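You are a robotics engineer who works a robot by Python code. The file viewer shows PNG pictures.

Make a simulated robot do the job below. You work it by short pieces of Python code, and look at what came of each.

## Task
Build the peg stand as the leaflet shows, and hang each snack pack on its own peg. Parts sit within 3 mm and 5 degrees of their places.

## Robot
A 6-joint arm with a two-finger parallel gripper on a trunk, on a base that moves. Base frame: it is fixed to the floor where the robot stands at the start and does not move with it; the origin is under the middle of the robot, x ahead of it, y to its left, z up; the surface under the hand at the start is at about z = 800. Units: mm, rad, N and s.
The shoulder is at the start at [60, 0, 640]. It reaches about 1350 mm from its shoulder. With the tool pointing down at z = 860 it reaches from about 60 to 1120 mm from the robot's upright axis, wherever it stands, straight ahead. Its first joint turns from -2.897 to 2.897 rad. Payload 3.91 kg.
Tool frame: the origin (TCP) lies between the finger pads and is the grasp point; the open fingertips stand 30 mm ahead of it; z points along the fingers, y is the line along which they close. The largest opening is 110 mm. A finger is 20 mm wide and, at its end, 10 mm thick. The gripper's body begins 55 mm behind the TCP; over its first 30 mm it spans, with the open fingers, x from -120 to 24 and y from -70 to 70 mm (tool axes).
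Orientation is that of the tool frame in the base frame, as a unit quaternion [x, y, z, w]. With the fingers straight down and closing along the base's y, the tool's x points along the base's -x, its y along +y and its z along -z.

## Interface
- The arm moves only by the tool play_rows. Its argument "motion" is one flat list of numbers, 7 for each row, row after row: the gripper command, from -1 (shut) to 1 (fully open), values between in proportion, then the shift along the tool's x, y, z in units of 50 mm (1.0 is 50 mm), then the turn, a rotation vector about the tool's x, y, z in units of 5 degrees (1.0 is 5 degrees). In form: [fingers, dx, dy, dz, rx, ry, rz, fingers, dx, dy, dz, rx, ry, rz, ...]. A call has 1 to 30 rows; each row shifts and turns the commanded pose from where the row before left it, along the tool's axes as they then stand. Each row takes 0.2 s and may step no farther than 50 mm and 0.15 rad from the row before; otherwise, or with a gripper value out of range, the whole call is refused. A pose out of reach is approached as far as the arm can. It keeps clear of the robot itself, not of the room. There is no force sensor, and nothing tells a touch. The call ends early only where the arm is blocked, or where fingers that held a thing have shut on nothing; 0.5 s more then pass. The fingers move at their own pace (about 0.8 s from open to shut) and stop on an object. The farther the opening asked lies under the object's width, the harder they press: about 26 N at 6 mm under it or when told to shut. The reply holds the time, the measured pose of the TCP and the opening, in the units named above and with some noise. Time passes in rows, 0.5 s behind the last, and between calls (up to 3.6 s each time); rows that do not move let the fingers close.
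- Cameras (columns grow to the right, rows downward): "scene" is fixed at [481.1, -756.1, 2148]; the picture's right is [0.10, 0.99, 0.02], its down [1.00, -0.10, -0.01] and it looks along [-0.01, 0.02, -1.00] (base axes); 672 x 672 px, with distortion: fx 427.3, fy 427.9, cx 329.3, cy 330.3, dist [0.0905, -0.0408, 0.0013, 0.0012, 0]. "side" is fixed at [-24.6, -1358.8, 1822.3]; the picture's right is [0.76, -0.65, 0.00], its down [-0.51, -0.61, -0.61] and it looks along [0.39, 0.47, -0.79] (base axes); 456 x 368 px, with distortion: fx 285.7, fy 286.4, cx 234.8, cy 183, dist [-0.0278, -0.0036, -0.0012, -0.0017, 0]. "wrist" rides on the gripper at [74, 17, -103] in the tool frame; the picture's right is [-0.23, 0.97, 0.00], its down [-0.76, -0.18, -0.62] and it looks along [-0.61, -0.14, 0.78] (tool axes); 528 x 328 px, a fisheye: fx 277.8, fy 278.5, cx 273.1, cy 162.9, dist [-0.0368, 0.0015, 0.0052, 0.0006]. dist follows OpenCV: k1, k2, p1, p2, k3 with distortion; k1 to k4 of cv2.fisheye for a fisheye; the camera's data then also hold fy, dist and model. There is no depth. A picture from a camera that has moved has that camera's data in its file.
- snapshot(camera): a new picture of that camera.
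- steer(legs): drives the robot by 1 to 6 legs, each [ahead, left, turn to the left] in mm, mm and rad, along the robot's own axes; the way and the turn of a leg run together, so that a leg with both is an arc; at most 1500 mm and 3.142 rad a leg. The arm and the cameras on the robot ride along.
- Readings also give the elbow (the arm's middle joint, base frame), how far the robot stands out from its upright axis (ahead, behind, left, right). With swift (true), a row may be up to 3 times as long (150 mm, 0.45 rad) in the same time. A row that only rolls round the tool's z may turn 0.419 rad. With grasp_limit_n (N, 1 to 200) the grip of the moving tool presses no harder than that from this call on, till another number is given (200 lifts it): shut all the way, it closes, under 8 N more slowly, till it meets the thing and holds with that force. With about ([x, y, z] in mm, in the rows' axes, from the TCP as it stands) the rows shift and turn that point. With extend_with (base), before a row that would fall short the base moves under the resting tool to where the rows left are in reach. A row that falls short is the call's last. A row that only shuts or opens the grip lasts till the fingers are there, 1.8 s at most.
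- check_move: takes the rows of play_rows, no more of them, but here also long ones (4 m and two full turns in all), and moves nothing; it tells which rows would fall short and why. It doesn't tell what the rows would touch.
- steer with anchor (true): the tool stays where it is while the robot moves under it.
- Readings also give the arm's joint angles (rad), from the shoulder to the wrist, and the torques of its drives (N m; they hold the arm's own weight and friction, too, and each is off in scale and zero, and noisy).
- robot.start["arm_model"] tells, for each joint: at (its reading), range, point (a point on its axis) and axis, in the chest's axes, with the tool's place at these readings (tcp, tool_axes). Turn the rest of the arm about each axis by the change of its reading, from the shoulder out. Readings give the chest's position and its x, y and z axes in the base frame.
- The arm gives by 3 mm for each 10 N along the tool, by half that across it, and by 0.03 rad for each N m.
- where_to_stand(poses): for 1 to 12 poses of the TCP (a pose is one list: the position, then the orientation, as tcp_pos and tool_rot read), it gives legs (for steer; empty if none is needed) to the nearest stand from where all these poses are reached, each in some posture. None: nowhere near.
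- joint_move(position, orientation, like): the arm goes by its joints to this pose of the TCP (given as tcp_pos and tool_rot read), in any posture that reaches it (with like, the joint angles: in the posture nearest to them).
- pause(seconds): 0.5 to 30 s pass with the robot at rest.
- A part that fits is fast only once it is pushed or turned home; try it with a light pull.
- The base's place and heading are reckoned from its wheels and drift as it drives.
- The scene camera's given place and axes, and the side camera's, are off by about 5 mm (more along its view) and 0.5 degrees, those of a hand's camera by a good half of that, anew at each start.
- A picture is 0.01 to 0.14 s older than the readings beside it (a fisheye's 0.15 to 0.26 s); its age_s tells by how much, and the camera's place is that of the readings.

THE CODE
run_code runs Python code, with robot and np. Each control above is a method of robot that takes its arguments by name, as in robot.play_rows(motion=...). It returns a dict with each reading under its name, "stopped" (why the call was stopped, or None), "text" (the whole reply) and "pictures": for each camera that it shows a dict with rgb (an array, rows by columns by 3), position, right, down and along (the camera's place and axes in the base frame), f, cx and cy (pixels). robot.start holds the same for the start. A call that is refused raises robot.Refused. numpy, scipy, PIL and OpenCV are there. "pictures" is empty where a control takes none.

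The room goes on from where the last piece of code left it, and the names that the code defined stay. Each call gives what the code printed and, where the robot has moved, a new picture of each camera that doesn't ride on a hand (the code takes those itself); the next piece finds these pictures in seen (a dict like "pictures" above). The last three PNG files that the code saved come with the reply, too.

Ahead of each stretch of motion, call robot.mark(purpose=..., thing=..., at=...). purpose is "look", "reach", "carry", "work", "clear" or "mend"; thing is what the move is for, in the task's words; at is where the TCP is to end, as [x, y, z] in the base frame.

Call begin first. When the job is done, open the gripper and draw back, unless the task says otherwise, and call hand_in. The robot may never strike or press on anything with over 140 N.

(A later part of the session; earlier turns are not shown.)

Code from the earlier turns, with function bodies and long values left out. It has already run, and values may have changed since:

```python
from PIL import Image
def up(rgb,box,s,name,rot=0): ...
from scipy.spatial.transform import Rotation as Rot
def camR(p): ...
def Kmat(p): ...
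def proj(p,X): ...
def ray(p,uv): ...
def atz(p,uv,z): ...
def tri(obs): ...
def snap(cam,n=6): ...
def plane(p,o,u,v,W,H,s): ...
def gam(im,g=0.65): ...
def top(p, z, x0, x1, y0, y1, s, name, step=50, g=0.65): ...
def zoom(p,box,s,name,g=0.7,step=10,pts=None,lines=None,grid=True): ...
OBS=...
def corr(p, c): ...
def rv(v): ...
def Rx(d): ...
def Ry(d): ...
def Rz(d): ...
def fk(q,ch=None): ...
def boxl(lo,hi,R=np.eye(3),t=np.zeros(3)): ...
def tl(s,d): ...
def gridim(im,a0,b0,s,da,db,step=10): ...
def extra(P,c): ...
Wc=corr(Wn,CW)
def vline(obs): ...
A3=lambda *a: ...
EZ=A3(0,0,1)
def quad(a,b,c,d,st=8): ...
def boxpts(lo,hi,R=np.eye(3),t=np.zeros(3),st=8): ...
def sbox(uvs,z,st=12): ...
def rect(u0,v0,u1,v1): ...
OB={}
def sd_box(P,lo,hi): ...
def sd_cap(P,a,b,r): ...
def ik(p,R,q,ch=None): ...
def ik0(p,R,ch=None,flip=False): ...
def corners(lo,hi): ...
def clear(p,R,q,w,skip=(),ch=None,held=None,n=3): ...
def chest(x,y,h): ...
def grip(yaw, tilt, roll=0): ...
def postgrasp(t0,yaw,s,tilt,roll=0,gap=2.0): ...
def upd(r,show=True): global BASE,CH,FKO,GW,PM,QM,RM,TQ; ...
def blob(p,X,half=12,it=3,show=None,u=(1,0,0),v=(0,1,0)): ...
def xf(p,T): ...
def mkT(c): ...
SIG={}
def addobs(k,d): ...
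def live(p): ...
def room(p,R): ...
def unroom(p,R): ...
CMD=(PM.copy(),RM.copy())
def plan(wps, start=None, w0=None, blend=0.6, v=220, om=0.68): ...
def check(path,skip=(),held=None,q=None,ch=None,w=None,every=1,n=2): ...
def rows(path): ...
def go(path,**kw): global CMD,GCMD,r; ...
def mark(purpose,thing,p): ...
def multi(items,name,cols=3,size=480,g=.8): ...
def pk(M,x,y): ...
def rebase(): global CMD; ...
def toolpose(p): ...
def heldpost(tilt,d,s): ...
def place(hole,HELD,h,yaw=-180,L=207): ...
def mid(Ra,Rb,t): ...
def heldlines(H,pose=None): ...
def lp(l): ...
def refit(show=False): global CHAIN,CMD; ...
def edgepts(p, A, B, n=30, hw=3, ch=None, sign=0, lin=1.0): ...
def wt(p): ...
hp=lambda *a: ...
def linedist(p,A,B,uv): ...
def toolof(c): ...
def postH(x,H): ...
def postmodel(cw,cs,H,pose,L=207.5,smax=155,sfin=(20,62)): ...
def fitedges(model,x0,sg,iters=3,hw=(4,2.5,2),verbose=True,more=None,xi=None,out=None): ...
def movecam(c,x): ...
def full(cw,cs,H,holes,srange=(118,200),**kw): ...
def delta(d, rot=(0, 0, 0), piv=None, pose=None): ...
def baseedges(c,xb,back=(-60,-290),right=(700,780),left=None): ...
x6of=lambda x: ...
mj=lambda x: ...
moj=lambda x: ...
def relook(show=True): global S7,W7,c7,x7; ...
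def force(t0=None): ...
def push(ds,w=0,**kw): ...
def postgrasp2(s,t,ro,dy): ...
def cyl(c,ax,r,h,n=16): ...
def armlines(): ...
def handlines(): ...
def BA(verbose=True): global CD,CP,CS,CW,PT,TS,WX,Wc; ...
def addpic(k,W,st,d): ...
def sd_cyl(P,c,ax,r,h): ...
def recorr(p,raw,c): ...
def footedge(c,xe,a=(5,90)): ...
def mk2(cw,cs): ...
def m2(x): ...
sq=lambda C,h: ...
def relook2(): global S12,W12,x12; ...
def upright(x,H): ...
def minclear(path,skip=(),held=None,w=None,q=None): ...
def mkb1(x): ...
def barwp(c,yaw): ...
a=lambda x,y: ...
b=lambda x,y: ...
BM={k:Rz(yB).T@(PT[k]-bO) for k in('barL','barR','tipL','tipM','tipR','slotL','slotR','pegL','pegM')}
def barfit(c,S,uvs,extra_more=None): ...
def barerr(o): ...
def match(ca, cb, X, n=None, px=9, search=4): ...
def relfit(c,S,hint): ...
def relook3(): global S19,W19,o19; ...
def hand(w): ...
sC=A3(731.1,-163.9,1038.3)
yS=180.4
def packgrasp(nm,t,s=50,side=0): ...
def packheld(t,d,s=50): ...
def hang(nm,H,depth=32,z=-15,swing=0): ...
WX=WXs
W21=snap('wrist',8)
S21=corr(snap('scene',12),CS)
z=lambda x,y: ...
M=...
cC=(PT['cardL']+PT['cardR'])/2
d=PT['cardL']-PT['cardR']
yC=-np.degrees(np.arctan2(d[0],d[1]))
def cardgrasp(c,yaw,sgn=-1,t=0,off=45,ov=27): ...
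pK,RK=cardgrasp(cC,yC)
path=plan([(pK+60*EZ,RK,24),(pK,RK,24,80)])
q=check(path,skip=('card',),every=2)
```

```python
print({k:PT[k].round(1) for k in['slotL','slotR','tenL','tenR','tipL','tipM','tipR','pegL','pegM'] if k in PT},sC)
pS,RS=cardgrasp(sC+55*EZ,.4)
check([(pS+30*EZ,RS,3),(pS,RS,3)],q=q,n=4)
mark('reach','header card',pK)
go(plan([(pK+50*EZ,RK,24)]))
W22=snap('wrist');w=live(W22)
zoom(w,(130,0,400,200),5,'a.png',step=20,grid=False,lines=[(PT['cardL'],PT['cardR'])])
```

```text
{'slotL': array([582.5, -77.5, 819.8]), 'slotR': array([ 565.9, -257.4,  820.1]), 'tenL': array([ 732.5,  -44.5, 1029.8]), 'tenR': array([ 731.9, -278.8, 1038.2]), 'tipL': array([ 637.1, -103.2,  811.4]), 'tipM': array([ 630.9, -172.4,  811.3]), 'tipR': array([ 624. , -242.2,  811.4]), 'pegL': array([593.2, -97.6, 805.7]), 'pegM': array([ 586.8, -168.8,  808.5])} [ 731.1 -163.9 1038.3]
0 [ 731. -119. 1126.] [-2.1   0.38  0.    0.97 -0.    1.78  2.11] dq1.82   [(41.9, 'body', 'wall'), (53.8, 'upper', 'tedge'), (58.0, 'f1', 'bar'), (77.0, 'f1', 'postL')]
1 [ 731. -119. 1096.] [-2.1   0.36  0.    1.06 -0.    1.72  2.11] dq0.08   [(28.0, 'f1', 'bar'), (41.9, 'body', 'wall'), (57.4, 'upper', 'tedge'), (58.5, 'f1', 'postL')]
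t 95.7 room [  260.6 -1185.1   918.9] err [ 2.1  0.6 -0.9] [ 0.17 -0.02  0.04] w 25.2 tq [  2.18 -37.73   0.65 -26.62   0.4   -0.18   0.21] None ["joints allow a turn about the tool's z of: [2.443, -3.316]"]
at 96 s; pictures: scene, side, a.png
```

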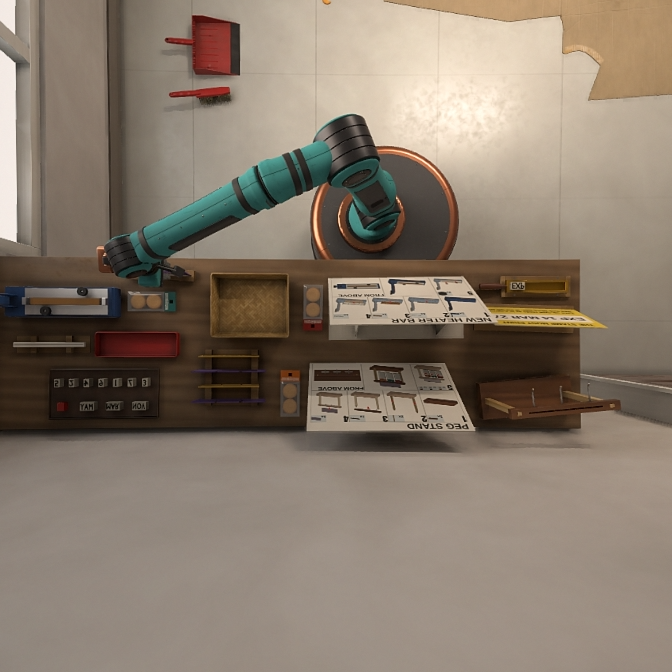

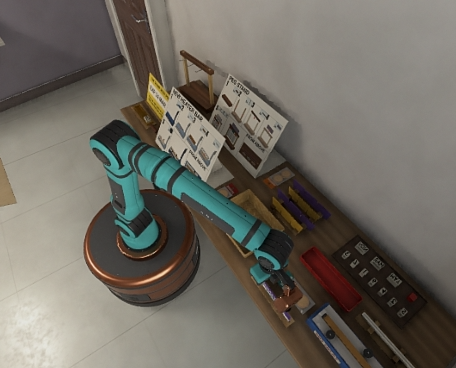

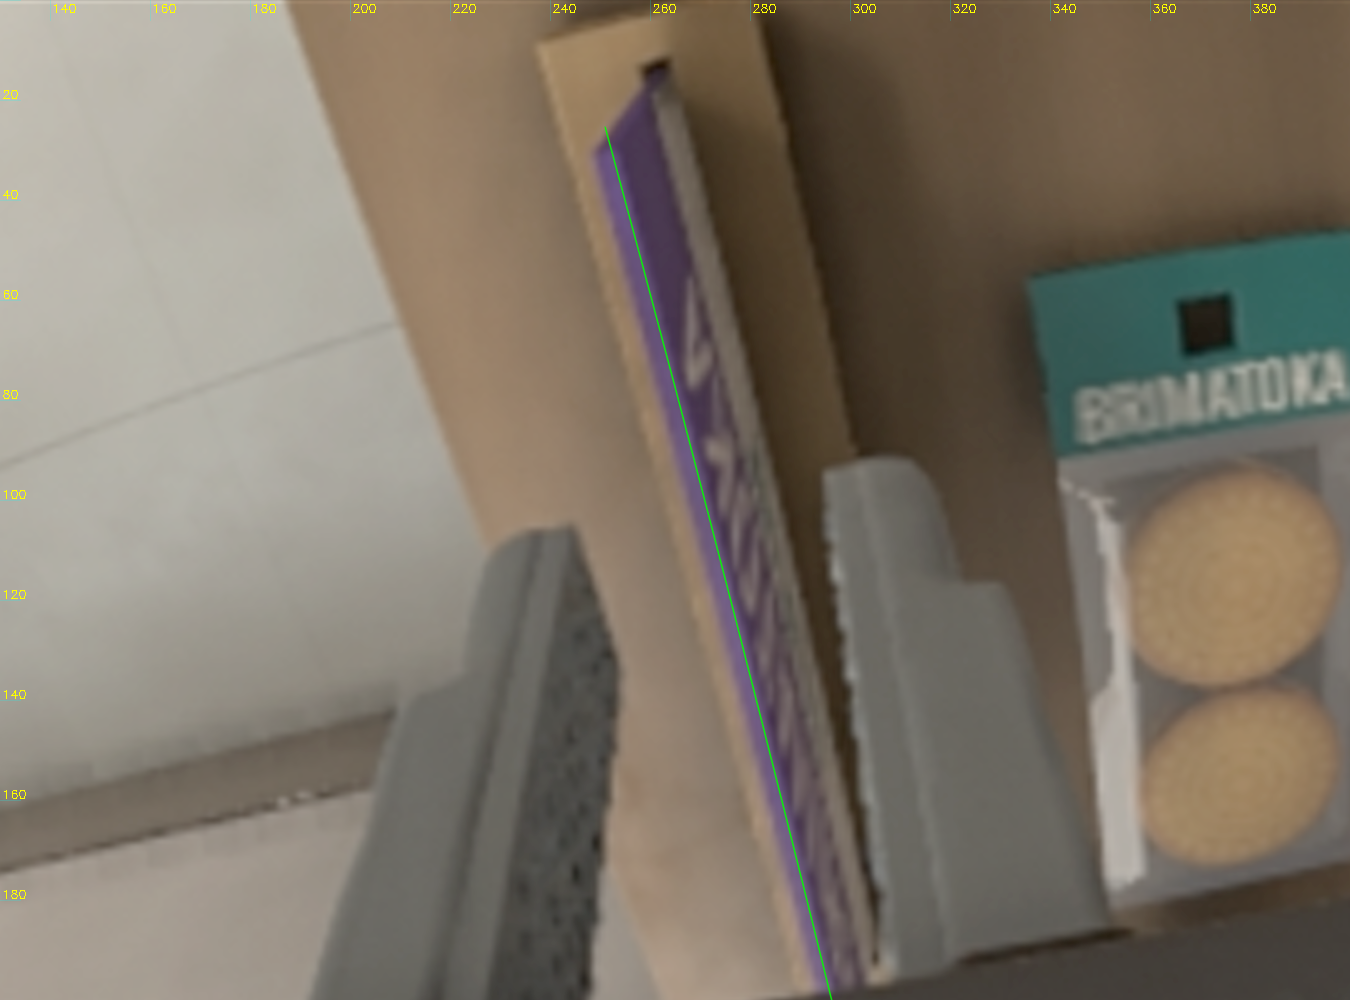

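```python
z=lambda x,y:(130+x/5,y/5)
addpic('W22',W22,2,{'cardL':z(602,146),'gh':blob(w,PT['gh'])[0],'gc1':z(1235,580),'gc2':z(1241,783)})
BA('W22')
w=CP['W22']
print(PT['cardL'],PT['cardR'],np.linalg.norm(PT['cardL']-PT['cardR']))
zt=(PT['cardL'][2]+PT['cardR'][2])/2
top(w,zt,235,285,-1260,-1130,10,'a.png',step=10)
print(toolof(w))
top(w,806.5,290,390,-1345,-1185,8,'b.png',step=10)
```

```text
W [-0.26 -0.07 -0.32] [1.04 2.61 2.46] sd [0.11 0.09 0.09] [0.4  0.44 0.45]
stand 2 [-0.01  0.   -2.32] [-20.4   -1.96  -0.  ] [0.   4.24 2.9  0.69]
[('W15', [0.0, -0.0, 0.0], [0.4, -0.2, 0.4]), ('W17', [0.1, -0.1, -0.1], [-0.2, -0.1, -0.3]), ('W21', [-0.0, -0.0, -0.0], [-0.1, 0.2, 0.1]), ('W22', [0.0, 0.0, 0.0], [0.1, -0.2, -0.1])]
gh [  339.7 -1209.5   805.1] sd [2.6 2.9 3. ] {'S': [0.1, 0.1], 'D': [-0.2, 0.2], 'W21': [-0.3, 0.1], 'W22': [0.2, -0.0]}
gc1 [  335.4 -1259.7   806.4] sd [2.7 3.1 2.7] {'S': [0.5, 0.2], 'D': [0.1, -0.1], 'W21': [0.1, 0.1], 'W22': [-0.2, 0.2]}
gc2 [  330.3 -1306.3   807.5] sd [2.8 3.2 2.6] {'S': [-0.0, -0.1], 'D': [0.4, -0.3], 'W21': [-0.2, 0.2], 'W22': [-0.0, -0.1]}
cardL [  264.3 -1141.1   866.8] sd [2.5 2.7 3.2] {'S': [-0.3, 0.0], 'D': [-0.0, 0.1], 'W22': [-0.0, -0.1]}
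[  264.33 -1141.13   866.83] [  241.79 -1319.71   866.17] 180.00050485535365
(array([  261.79, -1186.37,   918.59]), array([[ 0.13,  0.99,  0.  ],
       [ 0.99, -0.13,  0.  ],
       [ 0.  ,  0.  , -1.  ]]))
at 96 s; pictures: a.png, b.png
```

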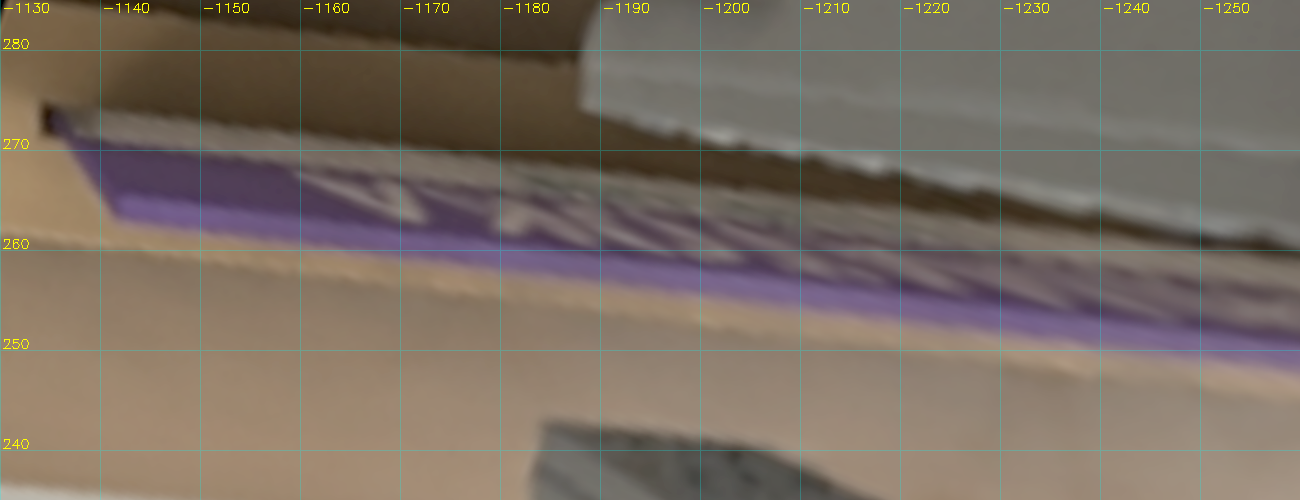

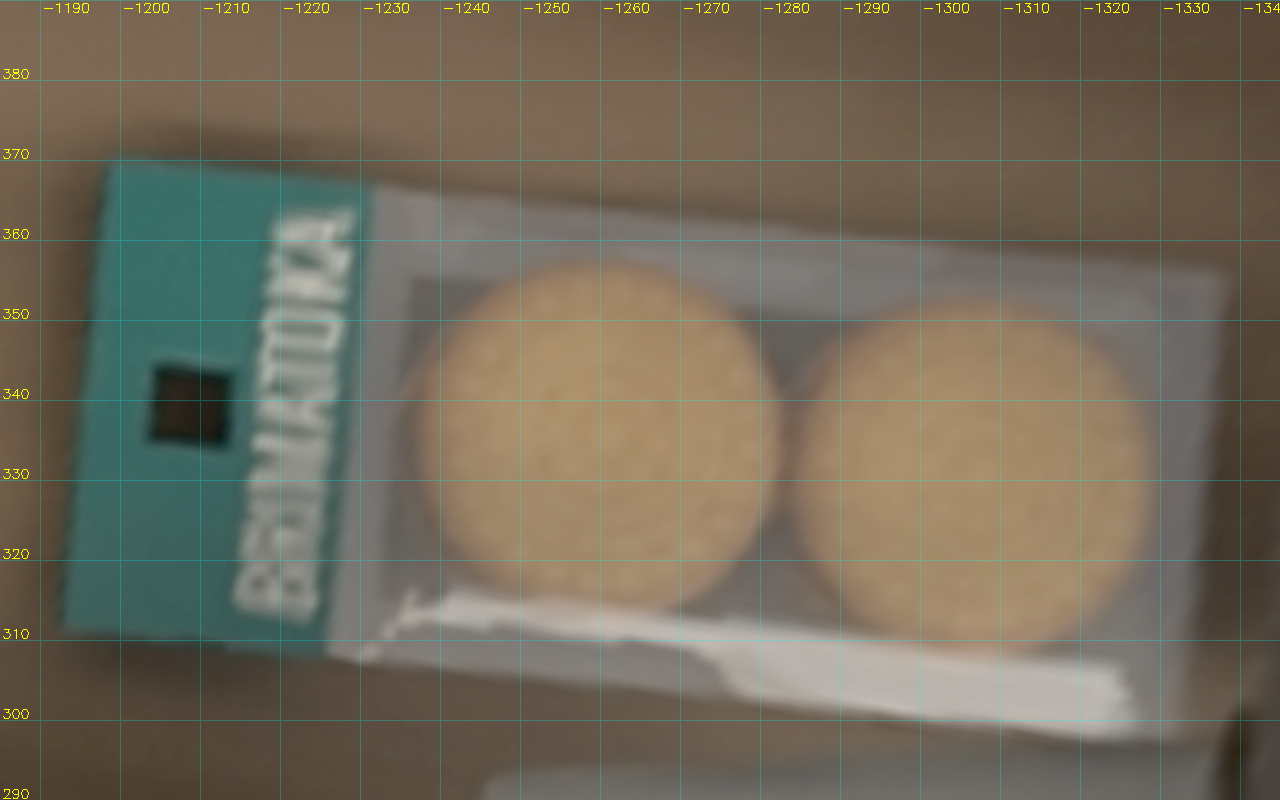

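```python
cC=(PT['cardL']+PT['cardR'])/2;yC=-7.3
pK,RK=cardgrasp(cC,yC)
pt_,Rt_=toolof(w)
print(pK,pt_,room(*CMD)[0],np.degrees(Rot.from_matrix(RK@Rt_.T).as_rotvec()))
p1,R1=delta(pK-pt_,np.degrees(Rot.from_matrix(RK@Rt_.T).as_rotvec()))
mark('reach','header card',pK)
go(plan([(p1,R1,20,110)],blend=.4))
TQ0=TQ.copy()
W23=snap('wrist');print(toolof(live(W23))[0]-pK)
go([(p1,R1,0)]);print(force())
W24=snap('wrist')
a=zoom(live(W23),(170,0,350,200),4,None,step=20,grid=False,lines=[(PT['cardL'],PT['cardR'])]);b=zoom(live(W24),(170,0,350,200),4,None,step=20,grid=False)
Image.fromarray(np.hstack([a,b])).save('a.png')
```

```text
[  258.78 -1185.78   869.5 ] [  261.79 -1186.37   918.59] [  259.51 -1184.24   920.07] [-0.09  0.14 -0.02]
t 97.1 room [  257.2 -1182.5   868.9] err [ 0.7  1.1 -2.1] [-0.05  0.03  0.06] w 19.4 tq [  1.83 -38.72   0.3  -26.7    0.33  -0.21   0.2 ] None ["joints allow a turn about the tool's z of: [2.443, -3.316]"]
[-1.64  0.72 -0.09]
t 97.7 room [  257.2 -1182.4   869.4] err [ 0.7  1.2 -1.6] [0.12 0.18 0.06] w 2.0 tq [  2.4  -38.67   0.47 -26.25   0.46  -0.14   0.1 ] None ["joints allow a turn about the tool's z of: [2.443, -3.316]"]
[ 0.54 -0.34  0.38]
at 98 s; pictures: scene, side, a.png
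```

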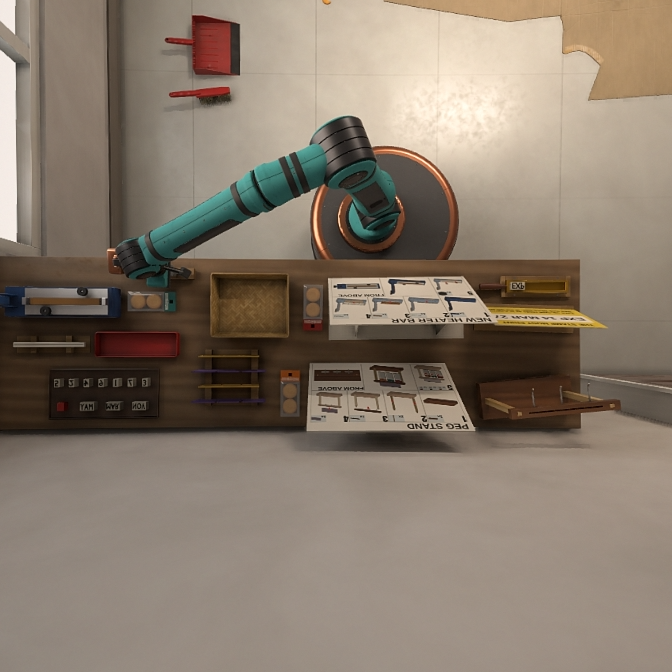

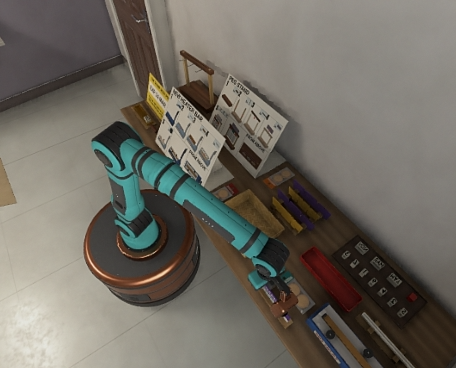

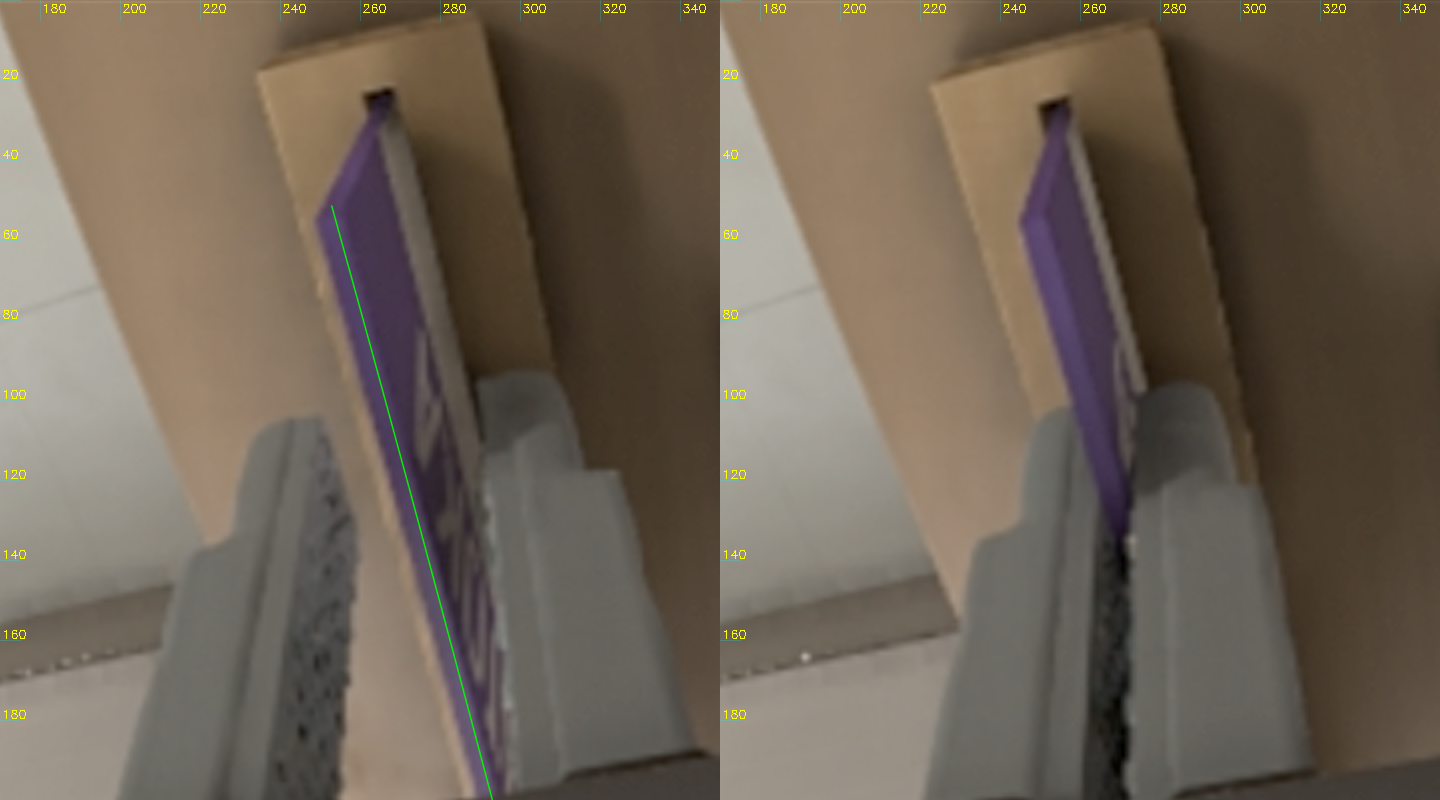

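```python
pS,RS=cardgrasp(sC+55*EZ,.4)
mark('carry','header card',pS+35*EZ)
go(plan([(p1+22*EZ,R1,0,70),(p1+45*EZ,R1,0,150)],blend=.4))
W25=snap('wrist');S25=corr(snap('scene'),CS);D25=corr(snap('side'),CD)
a=zoom(live(W25),(170,0,350,200),4,None,step=20,grid=False)
c=proj(D25,cC+20*EZ).round();b=zoom(D25,(c[0]-45,c[1]-50,c[0]+45,c[1]+50),8,None,step=20,grid=False)
Image.fromarray(np.hstack([a,b])).save('a.png')
```

```text
t 99.2 room [  257.8 -1182.2   915.5] err [ 1.3  1.4 -0.5] [0.04 0.11 0.06] w 1.9 tq [  1.84 -38.36   0.68 -26.96   0.37  -0.11   0.19] None ["joints allow a turn about the tool's z of: [2.443, -3.316]"]
at 99 s; pictures: scene, side, a.png
```

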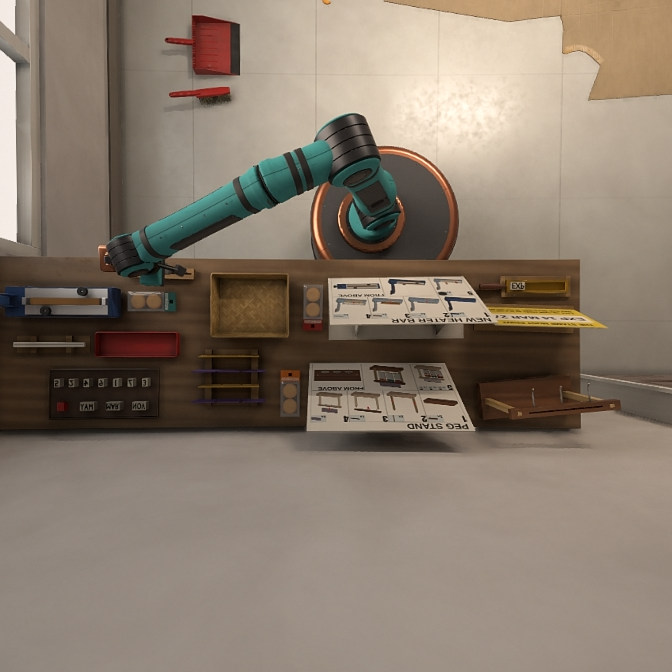

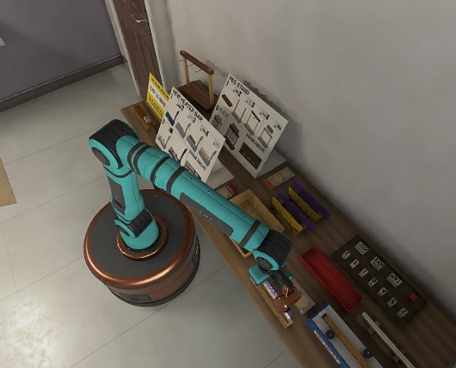

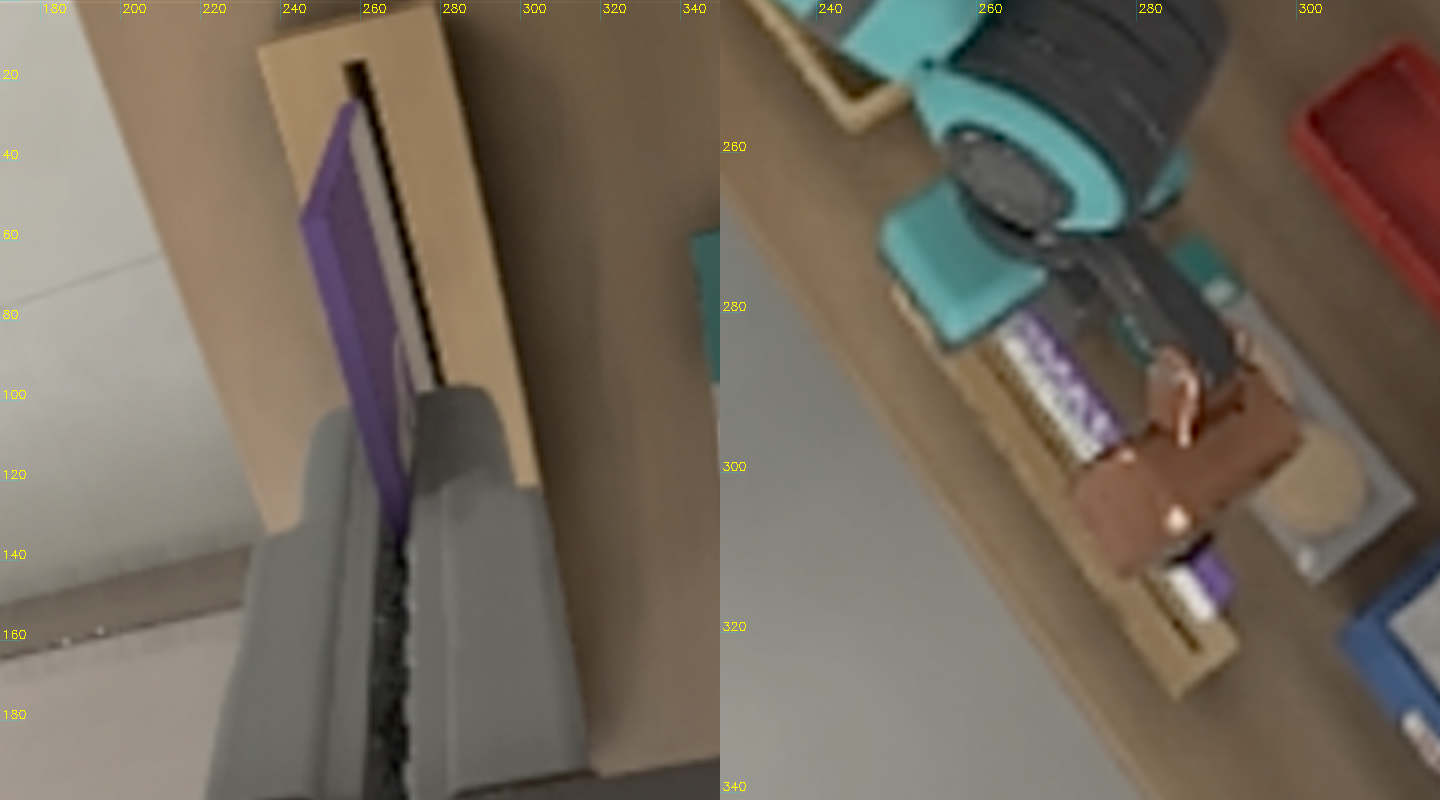

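```python
t=wt(W25)
M=multi([(t,(257,30),10),(t,(249,55),10),(t,(270,100),14),(D25,(290,316),10),(t,(268,135),14),(t,(260,65),45)],'a.png')
print(Wc['position'])
print(BM)
```

```text
0 origin 247 20 scale 24.0
1 origin 239 45 scale 24.0
2 origin 256 86 scale 17.142857142857142
3 origin 280 306 scale 24.0
4 origin 254 121 scale 17.142857142857142
5 origin 215 20 scale 5.333333333333333
[  70.98   16.29 -101.93]
{'barL': array([  0. , 114.8,   0. ]), 'barR': array([   0.  , -114.49,   -0.12]), 'tipL': array([56.89, 70.02, -8.29]), 'tipM': array([57.05,  0.55, -8.42]), 'tipR': array([ 56.58, -69.63,  -8.29]), 'slotL': array([ 0.06, 90.55,  0.07]), 'slotR': array([  0.14, -90.13,   0.38]), 'pegL': array([ 12.59,  71.5 , -13.98]), 'pegM': array([ 12.79,   0.04, -11.2 ])}
at 99 s; pictures: a.png
```

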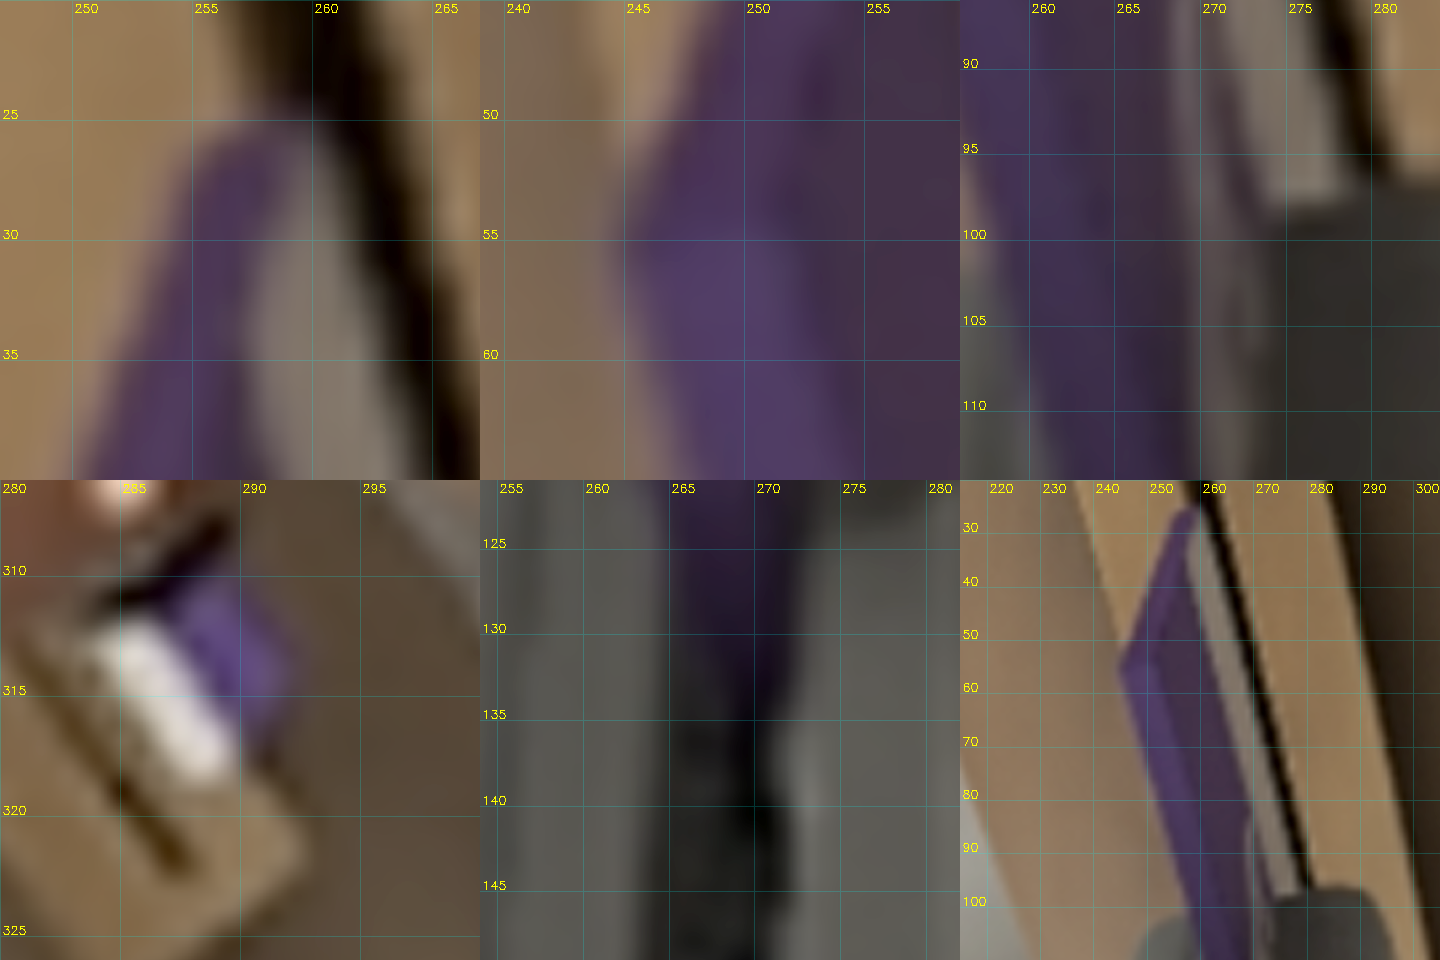

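```python
for uv in [(245,55),(251.6,53.8)]: print(atz(t,uv,2.9))
for h in (55,60,65):
    print(h,[atz(t,uv,2.9+h) for uv in [(255.3,25.9),(260.3,24.6),(278.5,97)]])
pp,RR=toolof(live(W25))
for h in (0,50,55,60,65): print(h,proj(D25,pp+RR@A3(-136,-1.5,2.9+h)))
# holder's top from two views
for a_,b_ in [((170+931/4-180,86/4),(170+258/4,49/4)),((170+1160/4-180,24/4),(170+442/4,6/4))]:
    print(tri([(live(W24),a_),(live(W25),b_)]))
```

```text
[43.62 -1.77  2.9 ]
[43.46  0.84  2.9 ]
55 [array([45.28, -0.9 , 57.9 ]), array([45.35,  2.04, 57.9 ]), array([-2.67,  1.92, 57.9 ])]
60 [array([44.47, -1.44, 62.9 ]), array([44.55,  1.59, 62.9 ]), array([-4.97,  1.47, 62.9 ])]
65 [array([43.67, -1.98, 67.9 ]), array([43.75,  1.15, 67.9 ]), array([-7.28,  1.02, 67.9 ])]
0 [291.77 314.66]
50 [289.12 318.55]
55 [288.87 318.92]
60 [288.62 319.29]
65 [288.37 319.65]
(array([  250.41, -1128.23,   833.7 ]), [array([-0.3, -0.3]), array([0.2, 0.3])])
(array([  279.62, -1132.35,   825.99]), [array([1., 0.]), array([-0.8, -0. ])])
at 99 s; pictures: none, as the robot has not moved
```

```python
OB.pop('card',None)
HC=((-136,-1.5,2.9),(44,1.5,66),np.eye(3),np.zeros(3))
cN=A3(44.2,0,64)   # near bottom corner in the tool frame
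slN=sC+Rz(.4)@A3(0,90.3,0)
Rh=Rx(-2.5)@RS
ph=slN+A3(-2,-4,24)-Rh@cN
p0,R0=room(*CMD)
path=plan([(A3(275,-1150,1030),R0,0),(A3(380,-900,1175),mid(R0,Rh,.3),0),(A3(660,-250,1178),Rh,0),(ph+A3(-4,-8,35),Rh,0),(ph,Rh,0,120)],v=235,blend=.8)
print(len(path),ph,Rh@A3(1,0,0));q=check(path,held=HC,w=3,every=3)
```

```text
33 [ 728.78 -118.97 1128.17] [-0.01  1.   -0.04]
0 [  258. -1182.   923.] [-0.27  0.16  0.    1.65 -0.    1.32  0.42] dq0.01   [(36.1, 'held', 'holder'), (56.8, 'held', 'sealer')]
3 [  273. -1151.   998.] [-0.31  0.11  0.    1.58 -0.    1.45  0.46] dq0.05   [(81.6, 'held', 'basket'), (89.7, 'held', 'sealer')]
6 [  313. -1059.  1083.] [-0.43 -0.01  0.    1.56 -0.    1.58  0.56] dq0.05   [(120.3, 'upper', 'tedge'), (158.5, 'held', 'basket')]
9 [ 361. -945. 1146.] [-0.61 -0.11  0.    1.55 -0.01  1.69  0.72] dq0.07   [(129.5, 'upper', 'tedge'), (186.3, 'upper', 'heater')]
12 [ 413. -824. 1175.] [-0.86 -0.19  0.    1.57 -0.01  1.75  0.95] dq0.09   [(77.2, 'held', 'heater'), (137.2, 'upper', 'tedge')]
15 [ 468. -696. 1176.] [-1.17 -0.22  0.    1.59 -0.02  1.76  1.24] dq0.11   [(44.6, 'held', 'heater'), (77.7, 'held', 'gus1')]
18 [ 523. -568. 1177.] [-1.47 -0.18  0.    1.56 -0.03  1.76  1.53] dq0.10   [(61.3, 'held', 'heater'), (103.6, 'held', 'gus1')]
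21 [ 578. -440. 1177.] [-1.73 -0.08  0.    1.46 -0.04  1.77  1.76] dq0.08   [(96.5, 'held', 'heater'), (126.9, 'held', 'gus0')]
24 [ 633. -312. 1177.] [-1.92  0.07  0.    1.3  -0.04  1.79  1.93] dq0.06   [(97.0, 'held', 'bar'), (103.4, 'upper', 'tedge')]
27 [ 692. -189. 1169.] [-2.05  0.27  0.    1.06 -0.04  1.83  2.05] dq0.08   [(68.1, 'held', 'bar'), (72.4, 'upper', 'tedge')]
30 [ 726. -123. 1140.] [-2.1   0.38  0.    0.96 -0.04  1.83  2.11] dq0.02   [(33.5, 'held', 'bar'), (41.0, 'held', 'postR')]
32 [ 729. -119. 1128.] [-2.11  0.38  0.    0.98 -0.04  1.81  2.11] dq0.01   [(22.0, 'held', 'bar'), (29.6, 'held', 'postL')]
at 99 s; pictures: none, as the robot has not moved
```

```python
path=plan([(A3(275,-1150,1005),R0,0),(A3(395,-860,1172),mid(R0,Rh,.3),0),(A3(690,-190,1172),Rh,0),(ph+A3(-4,-8,20),Rh,0),(ph,Rh,0,150)],v=243,blend=.6)
print(len(path),minclear(path[:-4],held=HC,w=3),minclear(path[2:-5],held=HC,w=3))
assert len(path)<=30 and minclear(path[:-4],held=HC,w=3)[0]>30
mark('carry','header card',ph)
go(path)
W26=snap('wrist',10);S26=corr(snap('scene',10),CS);D26=corr(snap('side',10),CD)
w=live(W26)
def standpt(v): return sC+Rz(yS)@np.array(v,float)
slot=[(standpt((s*1.75,-90.3,0)),standpt((s*1.75,90.3,0))) for s in(-1,1)]
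zoom(w,(0,0,528,328),2.8,'a.png',step=50,grid=False,pts=[standpt(BM[k]) for k in BM])
c=proj(S26,sC).round();zoom(S26,(c[0]-70,c[1]-45,c[0]+70,c[1]+35),10,'b.png',step=20,grid=False)
```

```text
30 (37.8, 'held', 'holder') (40.8, 'held', 'heater')
t 106.3 room [ 731.5 -120.  1127. ] err [ 2.7 -1.1 -1.2] [ 0.23  0.04 -0.13] w 1.9 tq [  2.5  -49.63   0.6  -25.93   0.24   0.1    0.09] None ["joints allow a turn about the tool's z of: [0.698, -4.887]"]
at 106 s; pictures: scene, side, a.png, b.png
```

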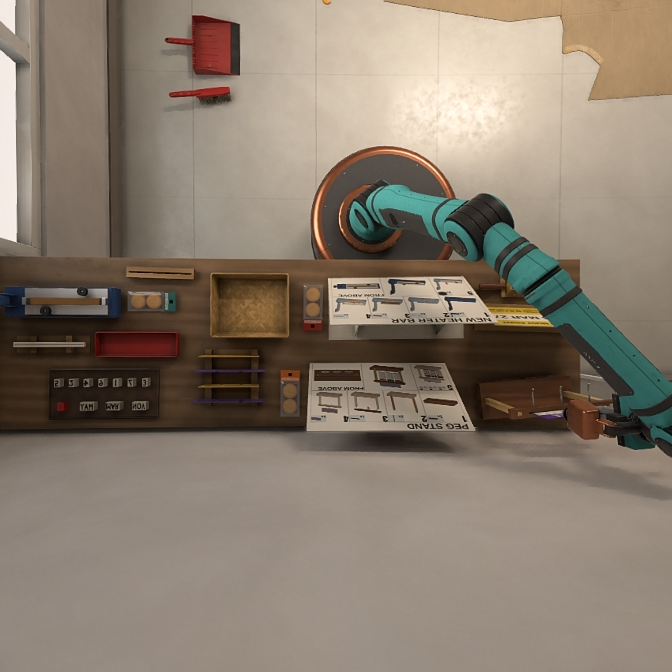

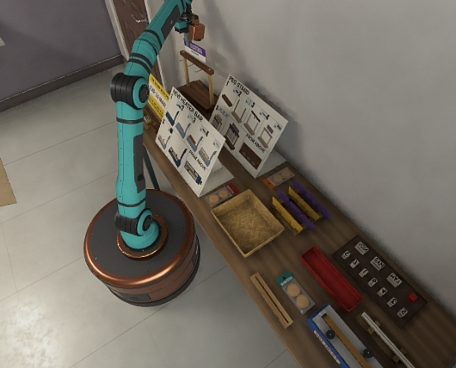

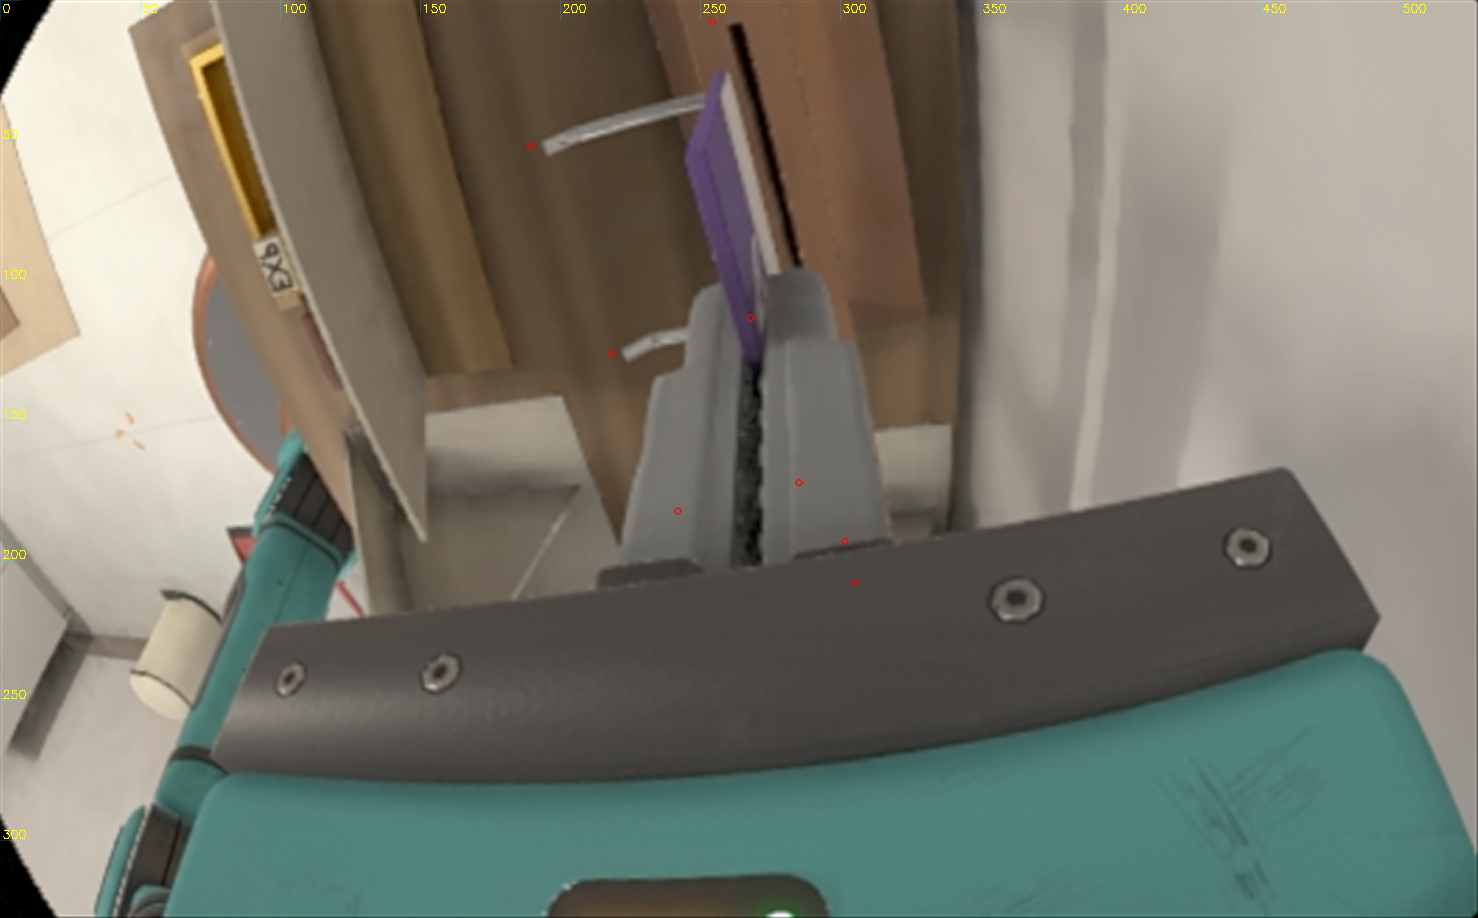

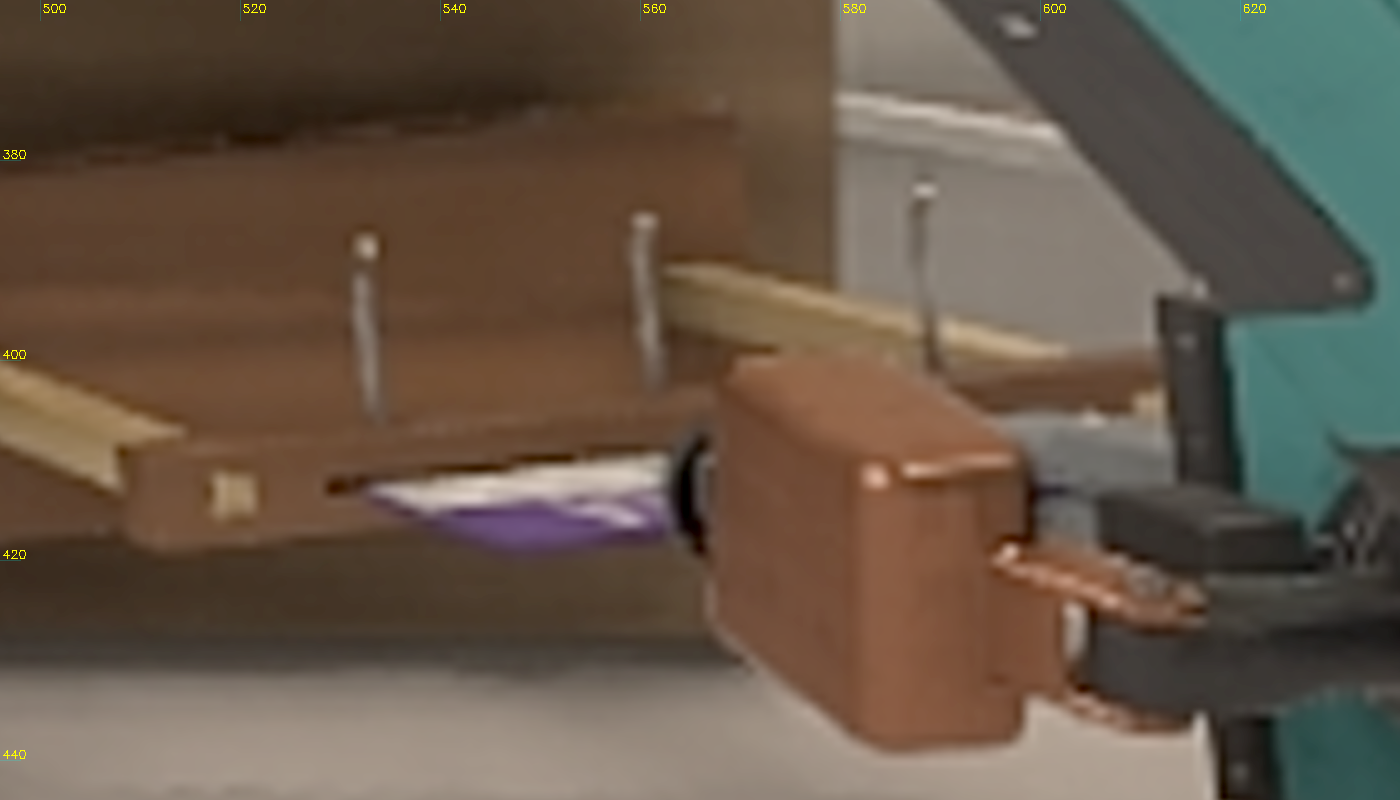

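```python
top(w,1038.3,660,760,-175,-60,9,'a.png',step=10)
def ridge(p,z,ys,xc,hw=5):
    out=[]
    for y in ys:
        im=plane(p,A3(xc(y)-hw,y-1.5,z),A3(1,0,0),A3(0,1,0),2*hw,3,10).astype(float).mean(2).mean(0)
        xs=xc(y)-hw+np.arange(len(im))/10;k=im.argmin();lo=im[k]
        hl=im[max(k-28,0):k].max();hr=im[k:k+28].max()
        l=k
        while l>0 and im[l]<(lo+hl)/2:l-=1
        rr=k
        while rr<len(im)-1 and im[rr]<(lo+hr)/2:rr+=1
        xl=np.interp((lo+hl)/2,[im[l+1],im[l]],[xs[l+1],xs[l]]);xr=np.interp((lo+hr)/2,[im[rr-1],im[rr]],[xs[rr-1],xs[rr]])
        out.append((y,xl,xr,lo,hl,hr))
    return np.array(out)
Rg=ridge(w,1038.3,np.arange(-78,-130,-4),lambda y:736.2)
print(Rg)
for k in(1,2): print(np.polyfit(Rg[:,0]+100,Rg[:,k],1))
pp,RR=toolof(w);print(pp,np.degrees(Rot.from_matrix(RR@RS.T).as_rotvec()),pp+RR@cN)
t=wt(W26)
M=multi([(t,(259,20),15),(t,(249,55),10),(t,(282,92),14),(t,(198,53),10),(t,(226,126),10),(t,(270,55),50)],'b.png')
```

```text
[[ -78.    733.75  737.15    1.03   55.23   61.99]
 [ -82.    733.79  737.16    0.9    53.66   61.67]
 [ -86.    733.86  737.13    0.86   52.44   60.87]
 [ -90.    734.14  737.28    0.61   47.63   60.18]
 [ -94.    734.27  737.28    0.8    46.86   60.84]
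 [ -98.    734.53  737.25    1.32   49.31   60.24]
 [-102.    734.37  737.33    0.98   48.09   59.72]
 [-106.    734.46  737.23    1.24   46.1    61.22]
 [-110.    734.36  737.37    1.4    46.24   57.44]
 [-114.    734.34  737.33    1.43   46.9    56.74]
 [-118.    734.31  737.21    1.26   49.14   60.5 ]
 [-122.    734.69  737.44    1.62   49.7    57.9 ]
 [-126.    734.79  737.32    1.74   49.44   62.5 ]]
[ -0.02 734.25]
[ -0.   737.26]
[ 732.24 -123.45 1128.07] [-2.47  0.04 -0.15] [ 732.    -82.06 1062.22]
0 origin 244 5 scale 16.0
1 origin 239 45 scale 24.0
2 origin 268 78 scale 17.142857142857142
3 origin 188 43 scale 24.0
4 origin 216 116 scale 24.0
5 origin 220 5 scale 4.8
at 106 s; pictures: a.png, b.png
```

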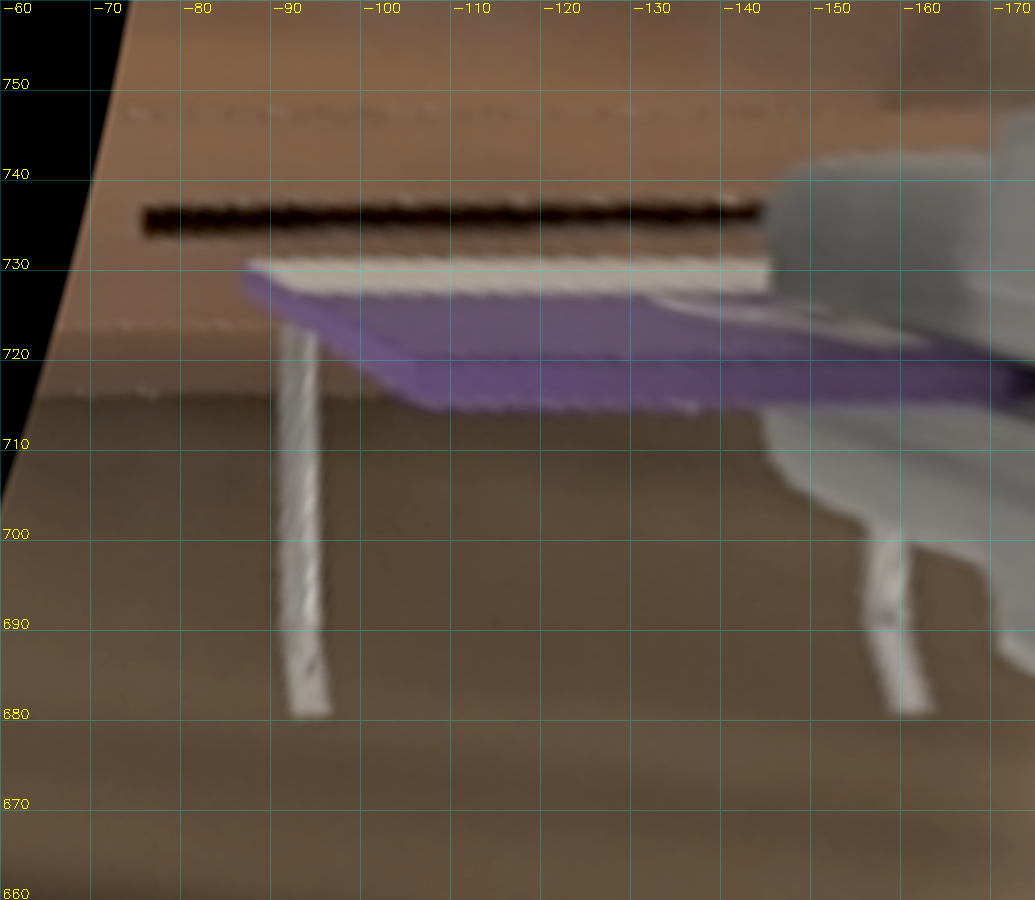

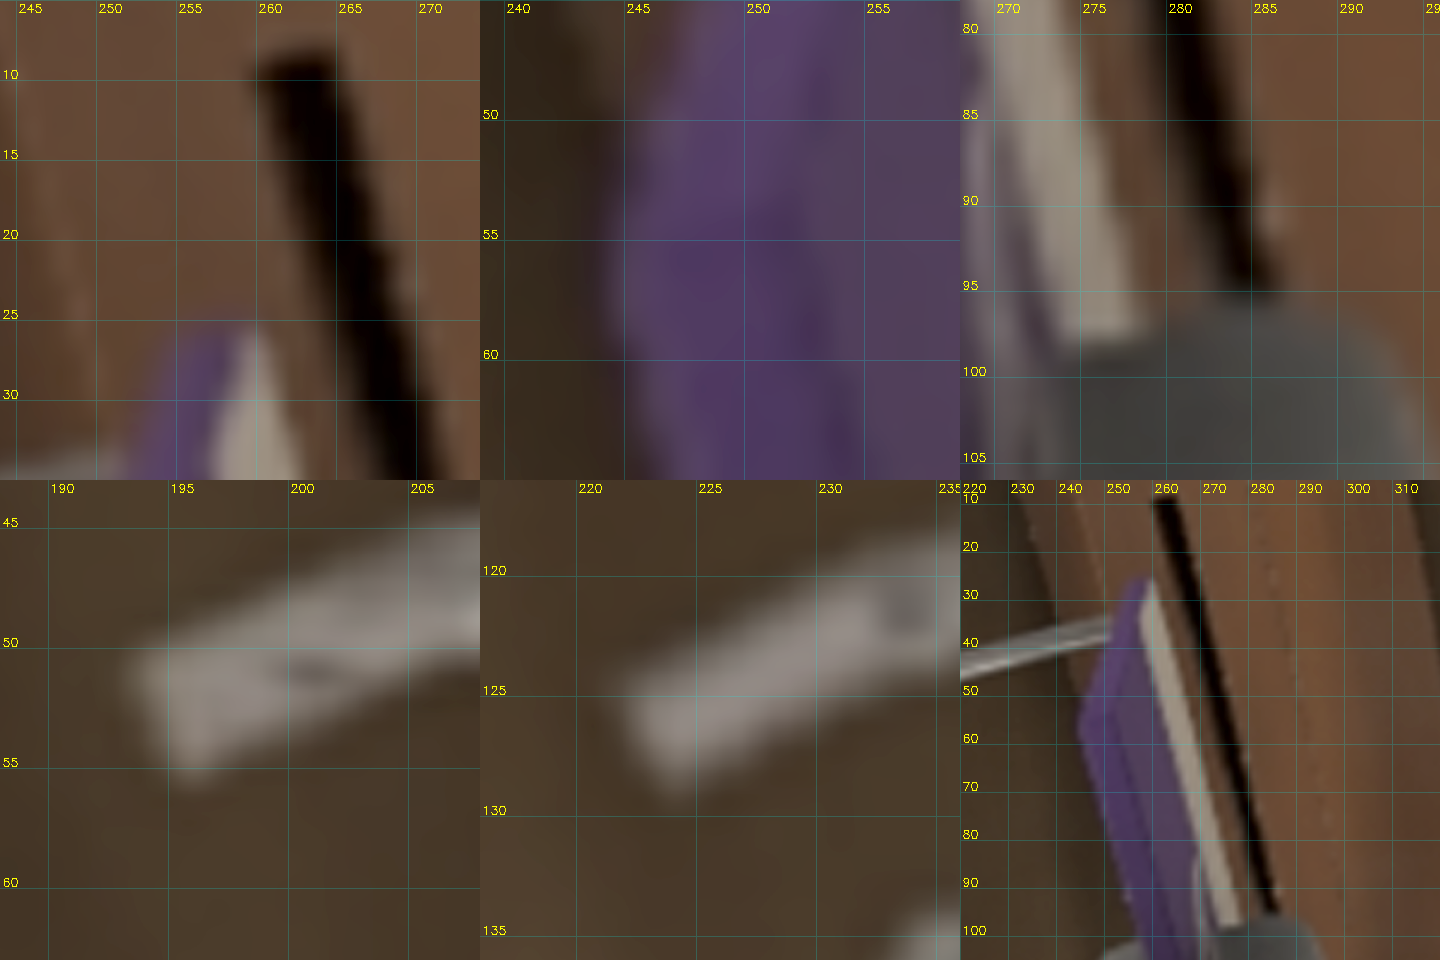

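```python
off=A3(735.5,-75.8,1038.3)-slN;print(off)
Gz=Rz(.26);pT,RT=pp-off,Gz@RR
def cl(h): return boxl((44.2-180,-1.5,2.9),(44.2,1.5,2.9+h),RT,pT)
c=proj(D26,pT+RT@A3(-45,0,35)).round()
a=zoom(D26,(c[0]-18,c[1]-16,c[0]+18,c[1]+16),20,None,step=5,grid=False,pts=[pT+RT@A3(x,-1.5,2.9+h) for x in(44.2,-45,-135.8) for h in(0,60)])
c=proj(S26,pT+RT@A3(-120,0,35)).round()
b=zoom(S26,(c[0]-20,c[1]-16,c[0]+16,c[1]+16),20,None,step=5,grid=False,pts=[pT+RT@A3(x,s,2.9+h) for x in(-90,-135.8) for h,s in((0,1.5),(60,-1.5))]+[standpt((0,90.3,0))])
Image.fromarray(np.hstack([a,b])).save('a.png')
for uv,k in [((194.8,53.0),'tipR'),((222.9,126.7),'tipM')]: print(atz(w,uv,1030.0)-off,standpt(BM[k]))
```

```text
[ 5.03 -2.2   0.  ]
[ 672.86  -94.44 1030.  ] [ 674.03  -94.66 1030.01]
[ 673.06 -164.04 1030.  ] [ 674.05 -164.85 1029.88]
at 106 s; pictures: a.png
```

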